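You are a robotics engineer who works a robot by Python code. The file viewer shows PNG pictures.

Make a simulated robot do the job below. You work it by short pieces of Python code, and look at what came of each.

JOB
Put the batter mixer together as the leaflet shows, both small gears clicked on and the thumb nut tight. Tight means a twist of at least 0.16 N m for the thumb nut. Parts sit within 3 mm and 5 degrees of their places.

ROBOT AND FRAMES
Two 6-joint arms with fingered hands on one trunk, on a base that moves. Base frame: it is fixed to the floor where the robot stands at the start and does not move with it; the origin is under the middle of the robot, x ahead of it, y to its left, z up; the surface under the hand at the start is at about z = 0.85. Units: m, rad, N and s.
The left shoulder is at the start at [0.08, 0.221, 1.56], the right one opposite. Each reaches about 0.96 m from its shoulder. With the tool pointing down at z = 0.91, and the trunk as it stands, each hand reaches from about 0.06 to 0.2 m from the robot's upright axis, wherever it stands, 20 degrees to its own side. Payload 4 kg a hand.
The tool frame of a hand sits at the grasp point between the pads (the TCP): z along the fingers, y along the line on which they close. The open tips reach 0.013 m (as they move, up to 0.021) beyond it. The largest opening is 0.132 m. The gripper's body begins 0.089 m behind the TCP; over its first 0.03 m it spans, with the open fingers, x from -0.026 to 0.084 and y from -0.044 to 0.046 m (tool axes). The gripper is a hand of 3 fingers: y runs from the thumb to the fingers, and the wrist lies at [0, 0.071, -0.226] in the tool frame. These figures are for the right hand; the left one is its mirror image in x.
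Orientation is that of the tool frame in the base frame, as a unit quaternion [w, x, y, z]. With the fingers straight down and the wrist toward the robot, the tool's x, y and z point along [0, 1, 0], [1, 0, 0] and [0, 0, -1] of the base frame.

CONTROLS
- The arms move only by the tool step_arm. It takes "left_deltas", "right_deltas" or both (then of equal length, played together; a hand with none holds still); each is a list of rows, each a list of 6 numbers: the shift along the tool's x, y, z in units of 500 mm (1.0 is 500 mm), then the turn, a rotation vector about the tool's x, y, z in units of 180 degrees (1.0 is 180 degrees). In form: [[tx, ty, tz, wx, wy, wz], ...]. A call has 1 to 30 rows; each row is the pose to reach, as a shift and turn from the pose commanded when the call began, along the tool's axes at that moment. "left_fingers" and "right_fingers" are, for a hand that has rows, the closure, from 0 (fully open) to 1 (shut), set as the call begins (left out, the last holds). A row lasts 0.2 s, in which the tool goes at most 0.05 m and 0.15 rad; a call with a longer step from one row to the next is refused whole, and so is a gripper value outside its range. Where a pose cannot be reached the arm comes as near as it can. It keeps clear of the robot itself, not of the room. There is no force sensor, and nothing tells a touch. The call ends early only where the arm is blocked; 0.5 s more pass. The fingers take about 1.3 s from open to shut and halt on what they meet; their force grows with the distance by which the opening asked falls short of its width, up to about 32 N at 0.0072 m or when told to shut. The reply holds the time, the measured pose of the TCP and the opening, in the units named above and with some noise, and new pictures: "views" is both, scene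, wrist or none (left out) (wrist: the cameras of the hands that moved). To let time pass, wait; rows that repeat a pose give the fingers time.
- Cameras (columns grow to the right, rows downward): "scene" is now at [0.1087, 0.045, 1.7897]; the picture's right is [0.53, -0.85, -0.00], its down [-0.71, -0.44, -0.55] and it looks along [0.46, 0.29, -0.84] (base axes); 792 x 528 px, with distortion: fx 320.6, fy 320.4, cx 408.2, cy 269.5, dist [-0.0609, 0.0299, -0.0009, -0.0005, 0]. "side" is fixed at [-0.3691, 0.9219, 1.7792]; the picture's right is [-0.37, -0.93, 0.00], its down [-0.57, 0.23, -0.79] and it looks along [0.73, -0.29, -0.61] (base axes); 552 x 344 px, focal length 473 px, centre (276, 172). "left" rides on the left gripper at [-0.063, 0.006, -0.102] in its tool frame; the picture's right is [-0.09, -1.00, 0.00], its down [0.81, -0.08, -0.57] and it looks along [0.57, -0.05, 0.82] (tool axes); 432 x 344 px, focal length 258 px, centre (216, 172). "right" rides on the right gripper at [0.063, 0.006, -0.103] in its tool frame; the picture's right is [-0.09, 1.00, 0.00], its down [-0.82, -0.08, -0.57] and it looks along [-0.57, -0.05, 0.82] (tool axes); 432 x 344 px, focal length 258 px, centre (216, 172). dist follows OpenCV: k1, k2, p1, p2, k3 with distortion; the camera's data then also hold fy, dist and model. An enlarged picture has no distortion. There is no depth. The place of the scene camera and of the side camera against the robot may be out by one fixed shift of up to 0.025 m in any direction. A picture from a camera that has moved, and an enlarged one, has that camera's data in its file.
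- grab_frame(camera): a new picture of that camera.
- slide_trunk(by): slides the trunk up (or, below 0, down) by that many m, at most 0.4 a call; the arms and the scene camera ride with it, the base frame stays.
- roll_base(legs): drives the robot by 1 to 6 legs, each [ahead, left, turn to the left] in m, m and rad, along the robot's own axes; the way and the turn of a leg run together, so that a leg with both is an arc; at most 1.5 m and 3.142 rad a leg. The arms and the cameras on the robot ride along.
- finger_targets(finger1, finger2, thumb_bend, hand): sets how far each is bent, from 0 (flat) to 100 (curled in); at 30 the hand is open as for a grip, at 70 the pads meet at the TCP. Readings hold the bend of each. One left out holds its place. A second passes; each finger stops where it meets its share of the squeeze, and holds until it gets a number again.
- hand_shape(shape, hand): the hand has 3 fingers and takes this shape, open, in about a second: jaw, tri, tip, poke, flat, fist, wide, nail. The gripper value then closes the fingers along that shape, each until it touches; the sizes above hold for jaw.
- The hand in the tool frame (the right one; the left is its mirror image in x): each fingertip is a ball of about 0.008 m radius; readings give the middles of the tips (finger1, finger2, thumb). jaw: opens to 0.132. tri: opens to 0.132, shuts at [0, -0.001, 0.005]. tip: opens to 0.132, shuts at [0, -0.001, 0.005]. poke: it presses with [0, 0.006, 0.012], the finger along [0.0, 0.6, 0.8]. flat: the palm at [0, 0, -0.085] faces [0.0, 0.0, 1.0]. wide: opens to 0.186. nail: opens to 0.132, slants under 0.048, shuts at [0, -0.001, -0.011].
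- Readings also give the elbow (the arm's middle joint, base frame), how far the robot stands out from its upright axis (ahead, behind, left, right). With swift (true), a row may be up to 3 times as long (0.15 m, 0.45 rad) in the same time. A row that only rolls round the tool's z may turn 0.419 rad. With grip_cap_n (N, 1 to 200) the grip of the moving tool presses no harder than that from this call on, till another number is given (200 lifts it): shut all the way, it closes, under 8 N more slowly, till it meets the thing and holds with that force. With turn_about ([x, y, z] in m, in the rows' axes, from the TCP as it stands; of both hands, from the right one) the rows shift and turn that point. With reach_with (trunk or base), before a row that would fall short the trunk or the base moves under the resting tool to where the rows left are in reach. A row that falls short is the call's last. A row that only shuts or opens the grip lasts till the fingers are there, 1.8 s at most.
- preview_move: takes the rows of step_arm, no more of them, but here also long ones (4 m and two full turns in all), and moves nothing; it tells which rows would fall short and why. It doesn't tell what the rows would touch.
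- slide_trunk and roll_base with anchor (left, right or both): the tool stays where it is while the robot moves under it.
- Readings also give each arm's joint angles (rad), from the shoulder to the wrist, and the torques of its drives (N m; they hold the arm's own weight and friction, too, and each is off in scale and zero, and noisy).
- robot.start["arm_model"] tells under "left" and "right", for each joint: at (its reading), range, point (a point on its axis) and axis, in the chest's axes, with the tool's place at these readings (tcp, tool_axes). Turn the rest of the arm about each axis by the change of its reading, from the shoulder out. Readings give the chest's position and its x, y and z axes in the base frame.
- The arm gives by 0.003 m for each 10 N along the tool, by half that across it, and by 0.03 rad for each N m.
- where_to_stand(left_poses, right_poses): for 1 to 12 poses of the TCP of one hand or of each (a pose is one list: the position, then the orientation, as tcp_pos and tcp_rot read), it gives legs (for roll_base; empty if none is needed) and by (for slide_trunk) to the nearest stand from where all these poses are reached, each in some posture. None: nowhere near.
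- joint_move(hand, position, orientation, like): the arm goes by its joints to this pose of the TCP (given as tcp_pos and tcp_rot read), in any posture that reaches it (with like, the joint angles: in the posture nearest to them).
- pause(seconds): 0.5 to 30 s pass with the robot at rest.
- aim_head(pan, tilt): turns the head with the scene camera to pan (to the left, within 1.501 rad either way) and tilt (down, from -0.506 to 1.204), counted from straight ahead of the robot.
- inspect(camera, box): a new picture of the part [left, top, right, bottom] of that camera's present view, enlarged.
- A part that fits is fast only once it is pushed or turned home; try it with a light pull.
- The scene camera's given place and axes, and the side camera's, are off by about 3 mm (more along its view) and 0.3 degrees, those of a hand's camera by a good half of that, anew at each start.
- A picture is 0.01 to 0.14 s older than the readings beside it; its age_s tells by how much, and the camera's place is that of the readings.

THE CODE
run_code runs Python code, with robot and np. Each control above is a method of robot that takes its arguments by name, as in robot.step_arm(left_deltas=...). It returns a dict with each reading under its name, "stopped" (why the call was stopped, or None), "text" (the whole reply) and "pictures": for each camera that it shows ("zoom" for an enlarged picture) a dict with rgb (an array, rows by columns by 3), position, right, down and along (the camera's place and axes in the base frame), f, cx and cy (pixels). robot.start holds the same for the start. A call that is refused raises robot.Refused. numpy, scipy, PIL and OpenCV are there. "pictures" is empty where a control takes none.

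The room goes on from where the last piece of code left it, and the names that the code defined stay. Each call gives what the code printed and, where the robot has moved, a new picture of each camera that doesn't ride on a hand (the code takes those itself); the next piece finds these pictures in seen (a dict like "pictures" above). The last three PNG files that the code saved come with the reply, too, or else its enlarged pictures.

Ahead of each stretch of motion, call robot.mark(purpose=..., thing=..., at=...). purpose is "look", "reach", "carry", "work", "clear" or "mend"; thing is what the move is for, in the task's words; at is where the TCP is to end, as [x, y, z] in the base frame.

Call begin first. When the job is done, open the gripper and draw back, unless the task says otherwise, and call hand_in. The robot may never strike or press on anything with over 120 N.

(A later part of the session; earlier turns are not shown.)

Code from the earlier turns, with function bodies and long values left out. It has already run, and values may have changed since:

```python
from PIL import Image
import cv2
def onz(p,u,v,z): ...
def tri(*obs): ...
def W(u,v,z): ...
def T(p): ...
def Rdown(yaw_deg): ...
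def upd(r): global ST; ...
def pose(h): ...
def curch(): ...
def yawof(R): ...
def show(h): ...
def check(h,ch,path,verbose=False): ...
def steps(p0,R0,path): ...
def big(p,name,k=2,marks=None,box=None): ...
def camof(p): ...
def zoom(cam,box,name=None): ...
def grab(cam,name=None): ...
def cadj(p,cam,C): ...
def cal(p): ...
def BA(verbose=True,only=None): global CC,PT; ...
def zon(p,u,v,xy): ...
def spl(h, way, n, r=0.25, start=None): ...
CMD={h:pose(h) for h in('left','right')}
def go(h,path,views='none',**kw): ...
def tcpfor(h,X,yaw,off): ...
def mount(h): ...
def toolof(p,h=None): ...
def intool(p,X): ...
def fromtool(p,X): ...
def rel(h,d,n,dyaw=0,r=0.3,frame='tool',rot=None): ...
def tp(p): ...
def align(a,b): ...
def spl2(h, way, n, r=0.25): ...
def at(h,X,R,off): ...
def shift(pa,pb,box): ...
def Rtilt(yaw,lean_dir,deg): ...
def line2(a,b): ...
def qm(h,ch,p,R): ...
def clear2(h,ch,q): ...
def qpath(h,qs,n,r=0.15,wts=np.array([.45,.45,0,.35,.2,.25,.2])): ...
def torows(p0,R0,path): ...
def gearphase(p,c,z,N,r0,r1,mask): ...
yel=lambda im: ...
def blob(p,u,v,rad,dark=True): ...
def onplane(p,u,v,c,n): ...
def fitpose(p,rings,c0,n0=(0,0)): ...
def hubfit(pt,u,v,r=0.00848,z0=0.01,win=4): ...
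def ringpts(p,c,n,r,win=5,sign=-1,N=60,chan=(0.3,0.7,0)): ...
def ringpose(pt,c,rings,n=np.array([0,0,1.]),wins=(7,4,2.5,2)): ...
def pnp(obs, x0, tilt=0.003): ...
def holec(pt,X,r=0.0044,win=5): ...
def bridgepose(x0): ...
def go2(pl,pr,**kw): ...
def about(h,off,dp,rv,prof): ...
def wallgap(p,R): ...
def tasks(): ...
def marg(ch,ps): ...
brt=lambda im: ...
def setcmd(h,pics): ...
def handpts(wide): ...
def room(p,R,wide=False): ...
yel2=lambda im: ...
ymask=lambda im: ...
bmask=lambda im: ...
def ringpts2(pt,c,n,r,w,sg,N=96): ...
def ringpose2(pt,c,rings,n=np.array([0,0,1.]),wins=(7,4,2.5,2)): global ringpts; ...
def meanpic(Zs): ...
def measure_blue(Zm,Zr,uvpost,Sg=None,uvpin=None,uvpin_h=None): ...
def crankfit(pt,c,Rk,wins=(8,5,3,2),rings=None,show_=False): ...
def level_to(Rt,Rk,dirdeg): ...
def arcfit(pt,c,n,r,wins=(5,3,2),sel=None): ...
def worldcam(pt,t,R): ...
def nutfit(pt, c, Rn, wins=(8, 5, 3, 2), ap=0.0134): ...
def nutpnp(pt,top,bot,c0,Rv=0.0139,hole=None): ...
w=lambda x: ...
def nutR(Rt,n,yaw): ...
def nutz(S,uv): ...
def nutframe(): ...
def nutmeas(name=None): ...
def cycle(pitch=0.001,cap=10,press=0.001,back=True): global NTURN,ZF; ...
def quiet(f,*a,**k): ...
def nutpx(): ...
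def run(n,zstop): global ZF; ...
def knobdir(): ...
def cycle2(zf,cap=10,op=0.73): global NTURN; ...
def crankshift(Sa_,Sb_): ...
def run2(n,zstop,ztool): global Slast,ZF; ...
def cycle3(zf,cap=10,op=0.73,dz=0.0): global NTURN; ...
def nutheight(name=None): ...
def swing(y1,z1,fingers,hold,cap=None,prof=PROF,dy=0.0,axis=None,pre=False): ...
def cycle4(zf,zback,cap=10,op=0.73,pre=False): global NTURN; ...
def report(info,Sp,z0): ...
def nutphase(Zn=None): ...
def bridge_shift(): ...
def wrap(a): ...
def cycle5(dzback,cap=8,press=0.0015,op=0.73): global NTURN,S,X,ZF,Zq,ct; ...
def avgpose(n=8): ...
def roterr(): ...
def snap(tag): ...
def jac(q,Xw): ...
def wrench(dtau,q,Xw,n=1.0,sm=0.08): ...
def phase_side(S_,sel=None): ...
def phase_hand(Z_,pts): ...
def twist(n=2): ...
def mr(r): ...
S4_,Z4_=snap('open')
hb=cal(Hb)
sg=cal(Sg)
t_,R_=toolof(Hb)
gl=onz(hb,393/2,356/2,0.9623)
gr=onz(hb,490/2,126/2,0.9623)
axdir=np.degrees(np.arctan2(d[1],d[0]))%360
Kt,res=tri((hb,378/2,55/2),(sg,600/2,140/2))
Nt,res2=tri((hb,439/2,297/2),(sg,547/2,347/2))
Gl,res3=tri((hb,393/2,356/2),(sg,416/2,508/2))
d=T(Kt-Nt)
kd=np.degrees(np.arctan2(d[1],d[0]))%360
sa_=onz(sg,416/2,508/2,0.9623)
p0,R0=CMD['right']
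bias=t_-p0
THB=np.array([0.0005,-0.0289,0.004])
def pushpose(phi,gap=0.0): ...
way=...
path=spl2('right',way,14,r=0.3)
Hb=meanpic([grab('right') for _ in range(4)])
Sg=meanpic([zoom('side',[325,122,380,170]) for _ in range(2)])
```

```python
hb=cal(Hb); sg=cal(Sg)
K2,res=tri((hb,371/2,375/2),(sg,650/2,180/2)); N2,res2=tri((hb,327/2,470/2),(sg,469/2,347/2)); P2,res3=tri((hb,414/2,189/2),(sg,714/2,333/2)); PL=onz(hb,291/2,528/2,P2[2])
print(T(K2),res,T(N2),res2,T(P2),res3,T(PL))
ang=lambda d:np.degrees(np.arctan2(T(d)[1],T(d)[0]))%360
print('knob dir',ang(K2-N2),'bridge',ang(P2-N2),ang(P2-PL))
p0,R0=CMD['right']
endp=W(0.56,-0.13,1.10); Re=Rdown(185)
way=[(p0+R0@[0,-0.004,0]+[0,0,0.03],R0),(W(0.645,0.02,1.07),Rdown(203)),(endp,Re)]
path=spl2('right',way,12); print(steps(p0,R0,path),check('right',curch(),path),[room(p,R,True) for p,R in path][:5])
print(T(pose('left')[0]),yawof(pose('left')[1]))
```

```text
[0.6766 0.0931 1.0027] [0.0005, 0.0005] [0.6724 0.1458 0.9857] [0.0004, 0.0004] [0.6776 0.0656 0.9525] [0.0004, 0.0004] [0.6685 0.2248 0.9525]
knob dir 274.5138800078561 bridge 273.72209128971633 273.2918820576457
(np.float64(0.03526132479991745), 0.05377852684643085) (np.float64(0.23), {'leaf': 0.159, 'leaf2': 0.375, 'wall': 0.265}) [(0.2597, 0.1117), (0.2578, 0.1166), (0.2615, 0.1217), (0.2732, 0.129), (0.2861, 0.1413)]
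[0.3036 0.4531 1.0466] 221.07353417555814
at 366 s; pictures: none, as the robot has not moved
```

```python
robot.mark(purpose='clear',thing='batter mixer',at=list(map(float,endp)))
rows=torows(*CMD['right'],path)
upd(robot.step_arm(right_deltas=rows,left_deltas=[[0.0]*6]*len(rows),right_fingers=0.0,left_fingers=0.0)); CMD['right']=path[-1]; show('right'); show('left')
Sf=meanpic([zoom('side',[318,125,378,200]) for _ in range(2)]); big(Sf,'a.png',2)
Cf=meanpic([zoom('scene',[398,288,470,352]) for _ in range(2)]); big(Cf,'b.png',1.4)
Sf2=meanpic([zoom('side',[332,135,368,166]) for _ in range(2)]); big(Sf2,'c.png',2)
```

```text
right T [ 0.5577 -0.1306  1.1007] yaw 184.94 z-axis [ 0.0018  0.0041 -1.    ] gap 0.1321 q [-0.88 -0.31  0.    2.35 -0.6  -1.63 -2.24]
left T [0.3031 0.4533 1.0469] yaw 221.07 z-axis [ 0.004  -0.0049 -1.    ] gap 0.1313 q [ 1.36 -0.08  0.    1.98  0.55 -1.45  2.28]
at 369 s; pictures: scene, side, a.png, b.png, c.png
```

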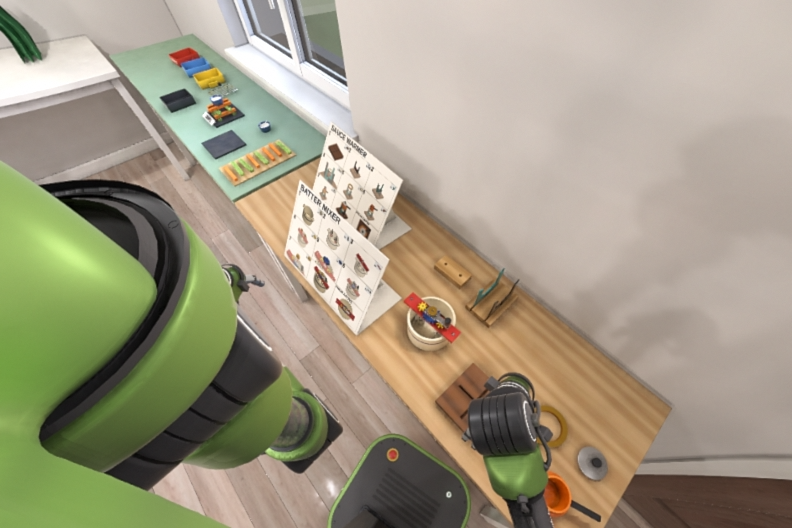

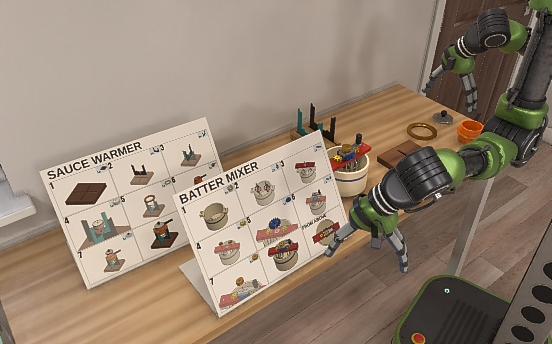

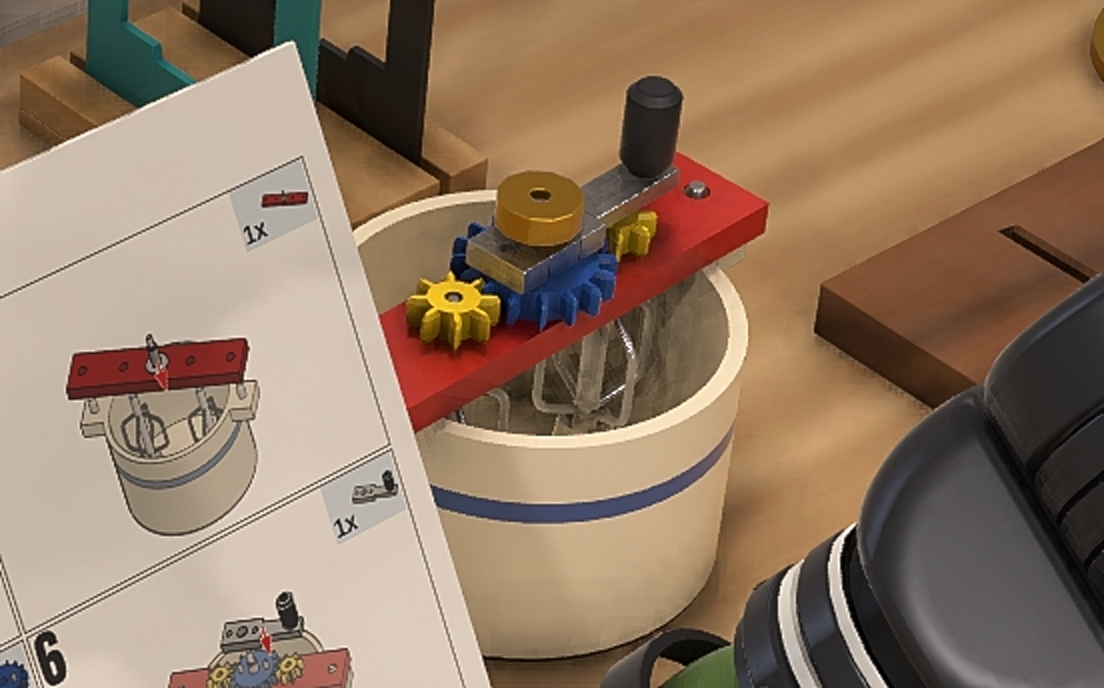

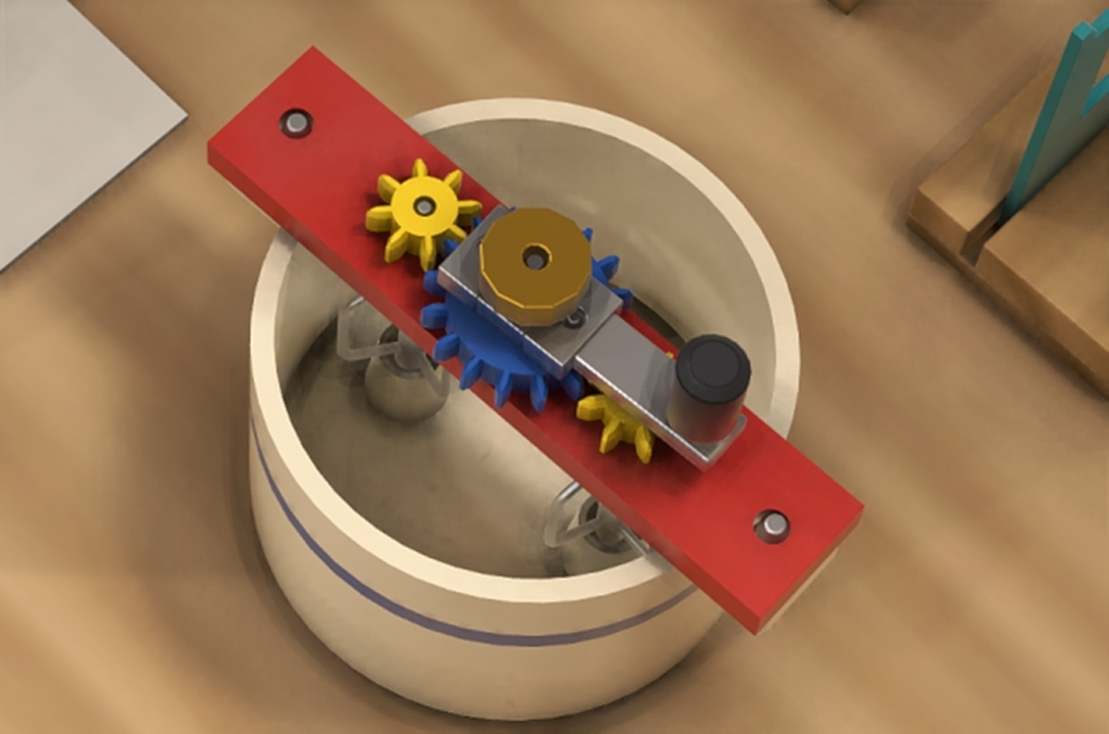

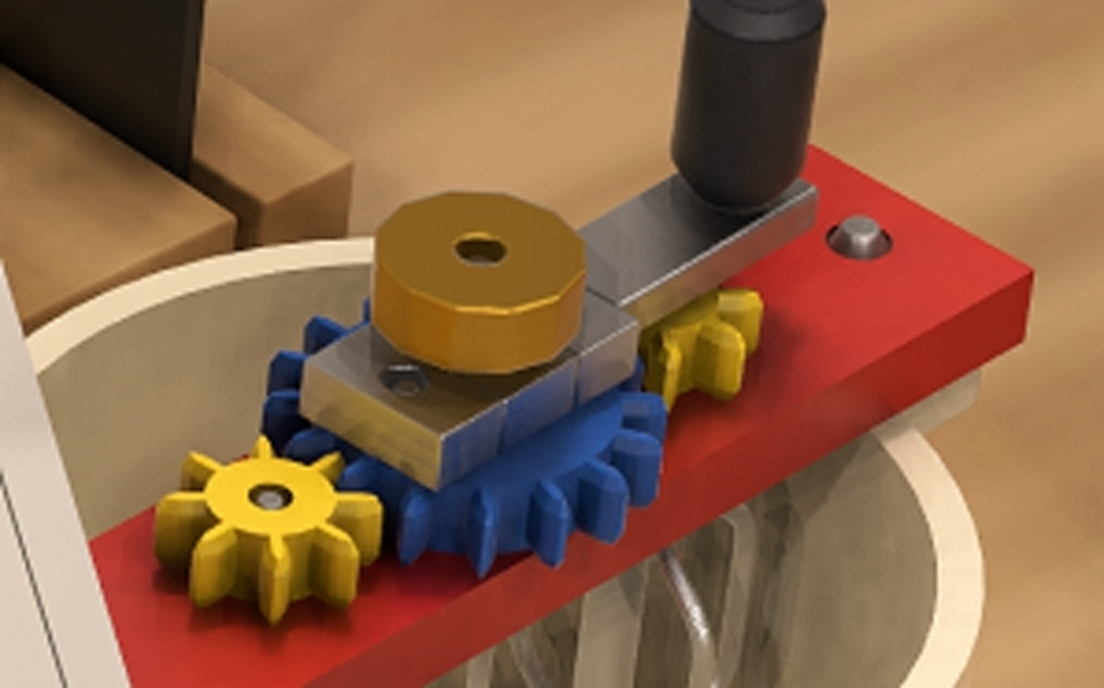

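```python
cf=cal(Cf); sf=cal(Sf2)
for nm,uc,us in [('nut top',(536,258),(480,249)),('left gear',(424,206),(270,497)),('right pin',(774,524),(861,224)),('crank corner',(441,267),(441,434)),('crank corner knob side',(563,362),(636,324))]:
    X,res=tri((cf,uc[0]/1.4,uc[1]/1.4),(sf,us[0]/2,us[1]/2)); print(nm,T(X),res)
a=np.asarray(robot.start['pictures']['side']['rgb']).astype('uint8'); b=np.asarray(grab('side')['rgb']).astype('uint8')
Image.fromarray(cv2.resize(np.vstack([a[60:330,20:520],b[60:330,20:520]]),None,fx=1.8,fy=1.8,interpolation=cv2.INTER_CUBIC)).save('a.png')
```

```text
nut top [0.6723 0.1449 0.9851] [0.0001, 0.0001]
left gear [0.6708 0.1812 0.9621] [0.0001, 0.0001]
right pin [0.6771 0.0649 0.9529] [0.0002, 0.0002]
crank corner [0.6587 0.1633 0.9712] [0.0001, 0.0001]
crank corner knob side [0.6626 0.1248 0.9704] [0.0004, 0.0004]
at 369 s; pictures: a.png
```

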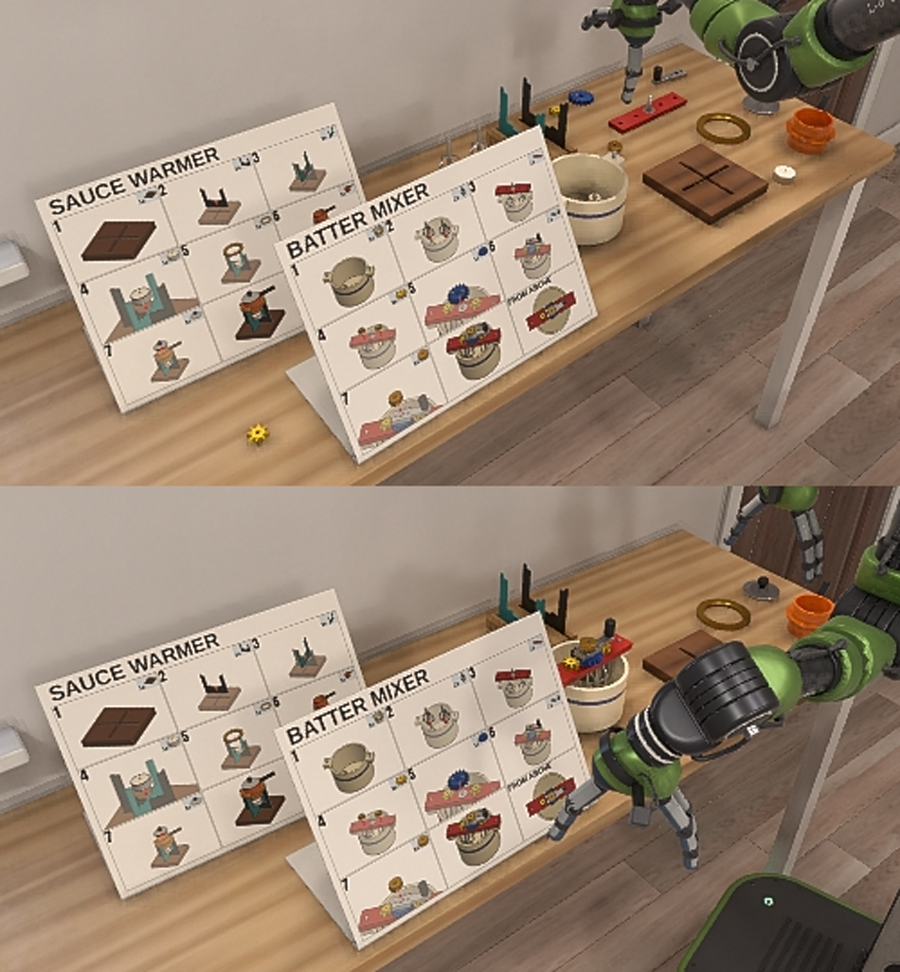

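Request:
hand_in()

```text
Handed in.
```

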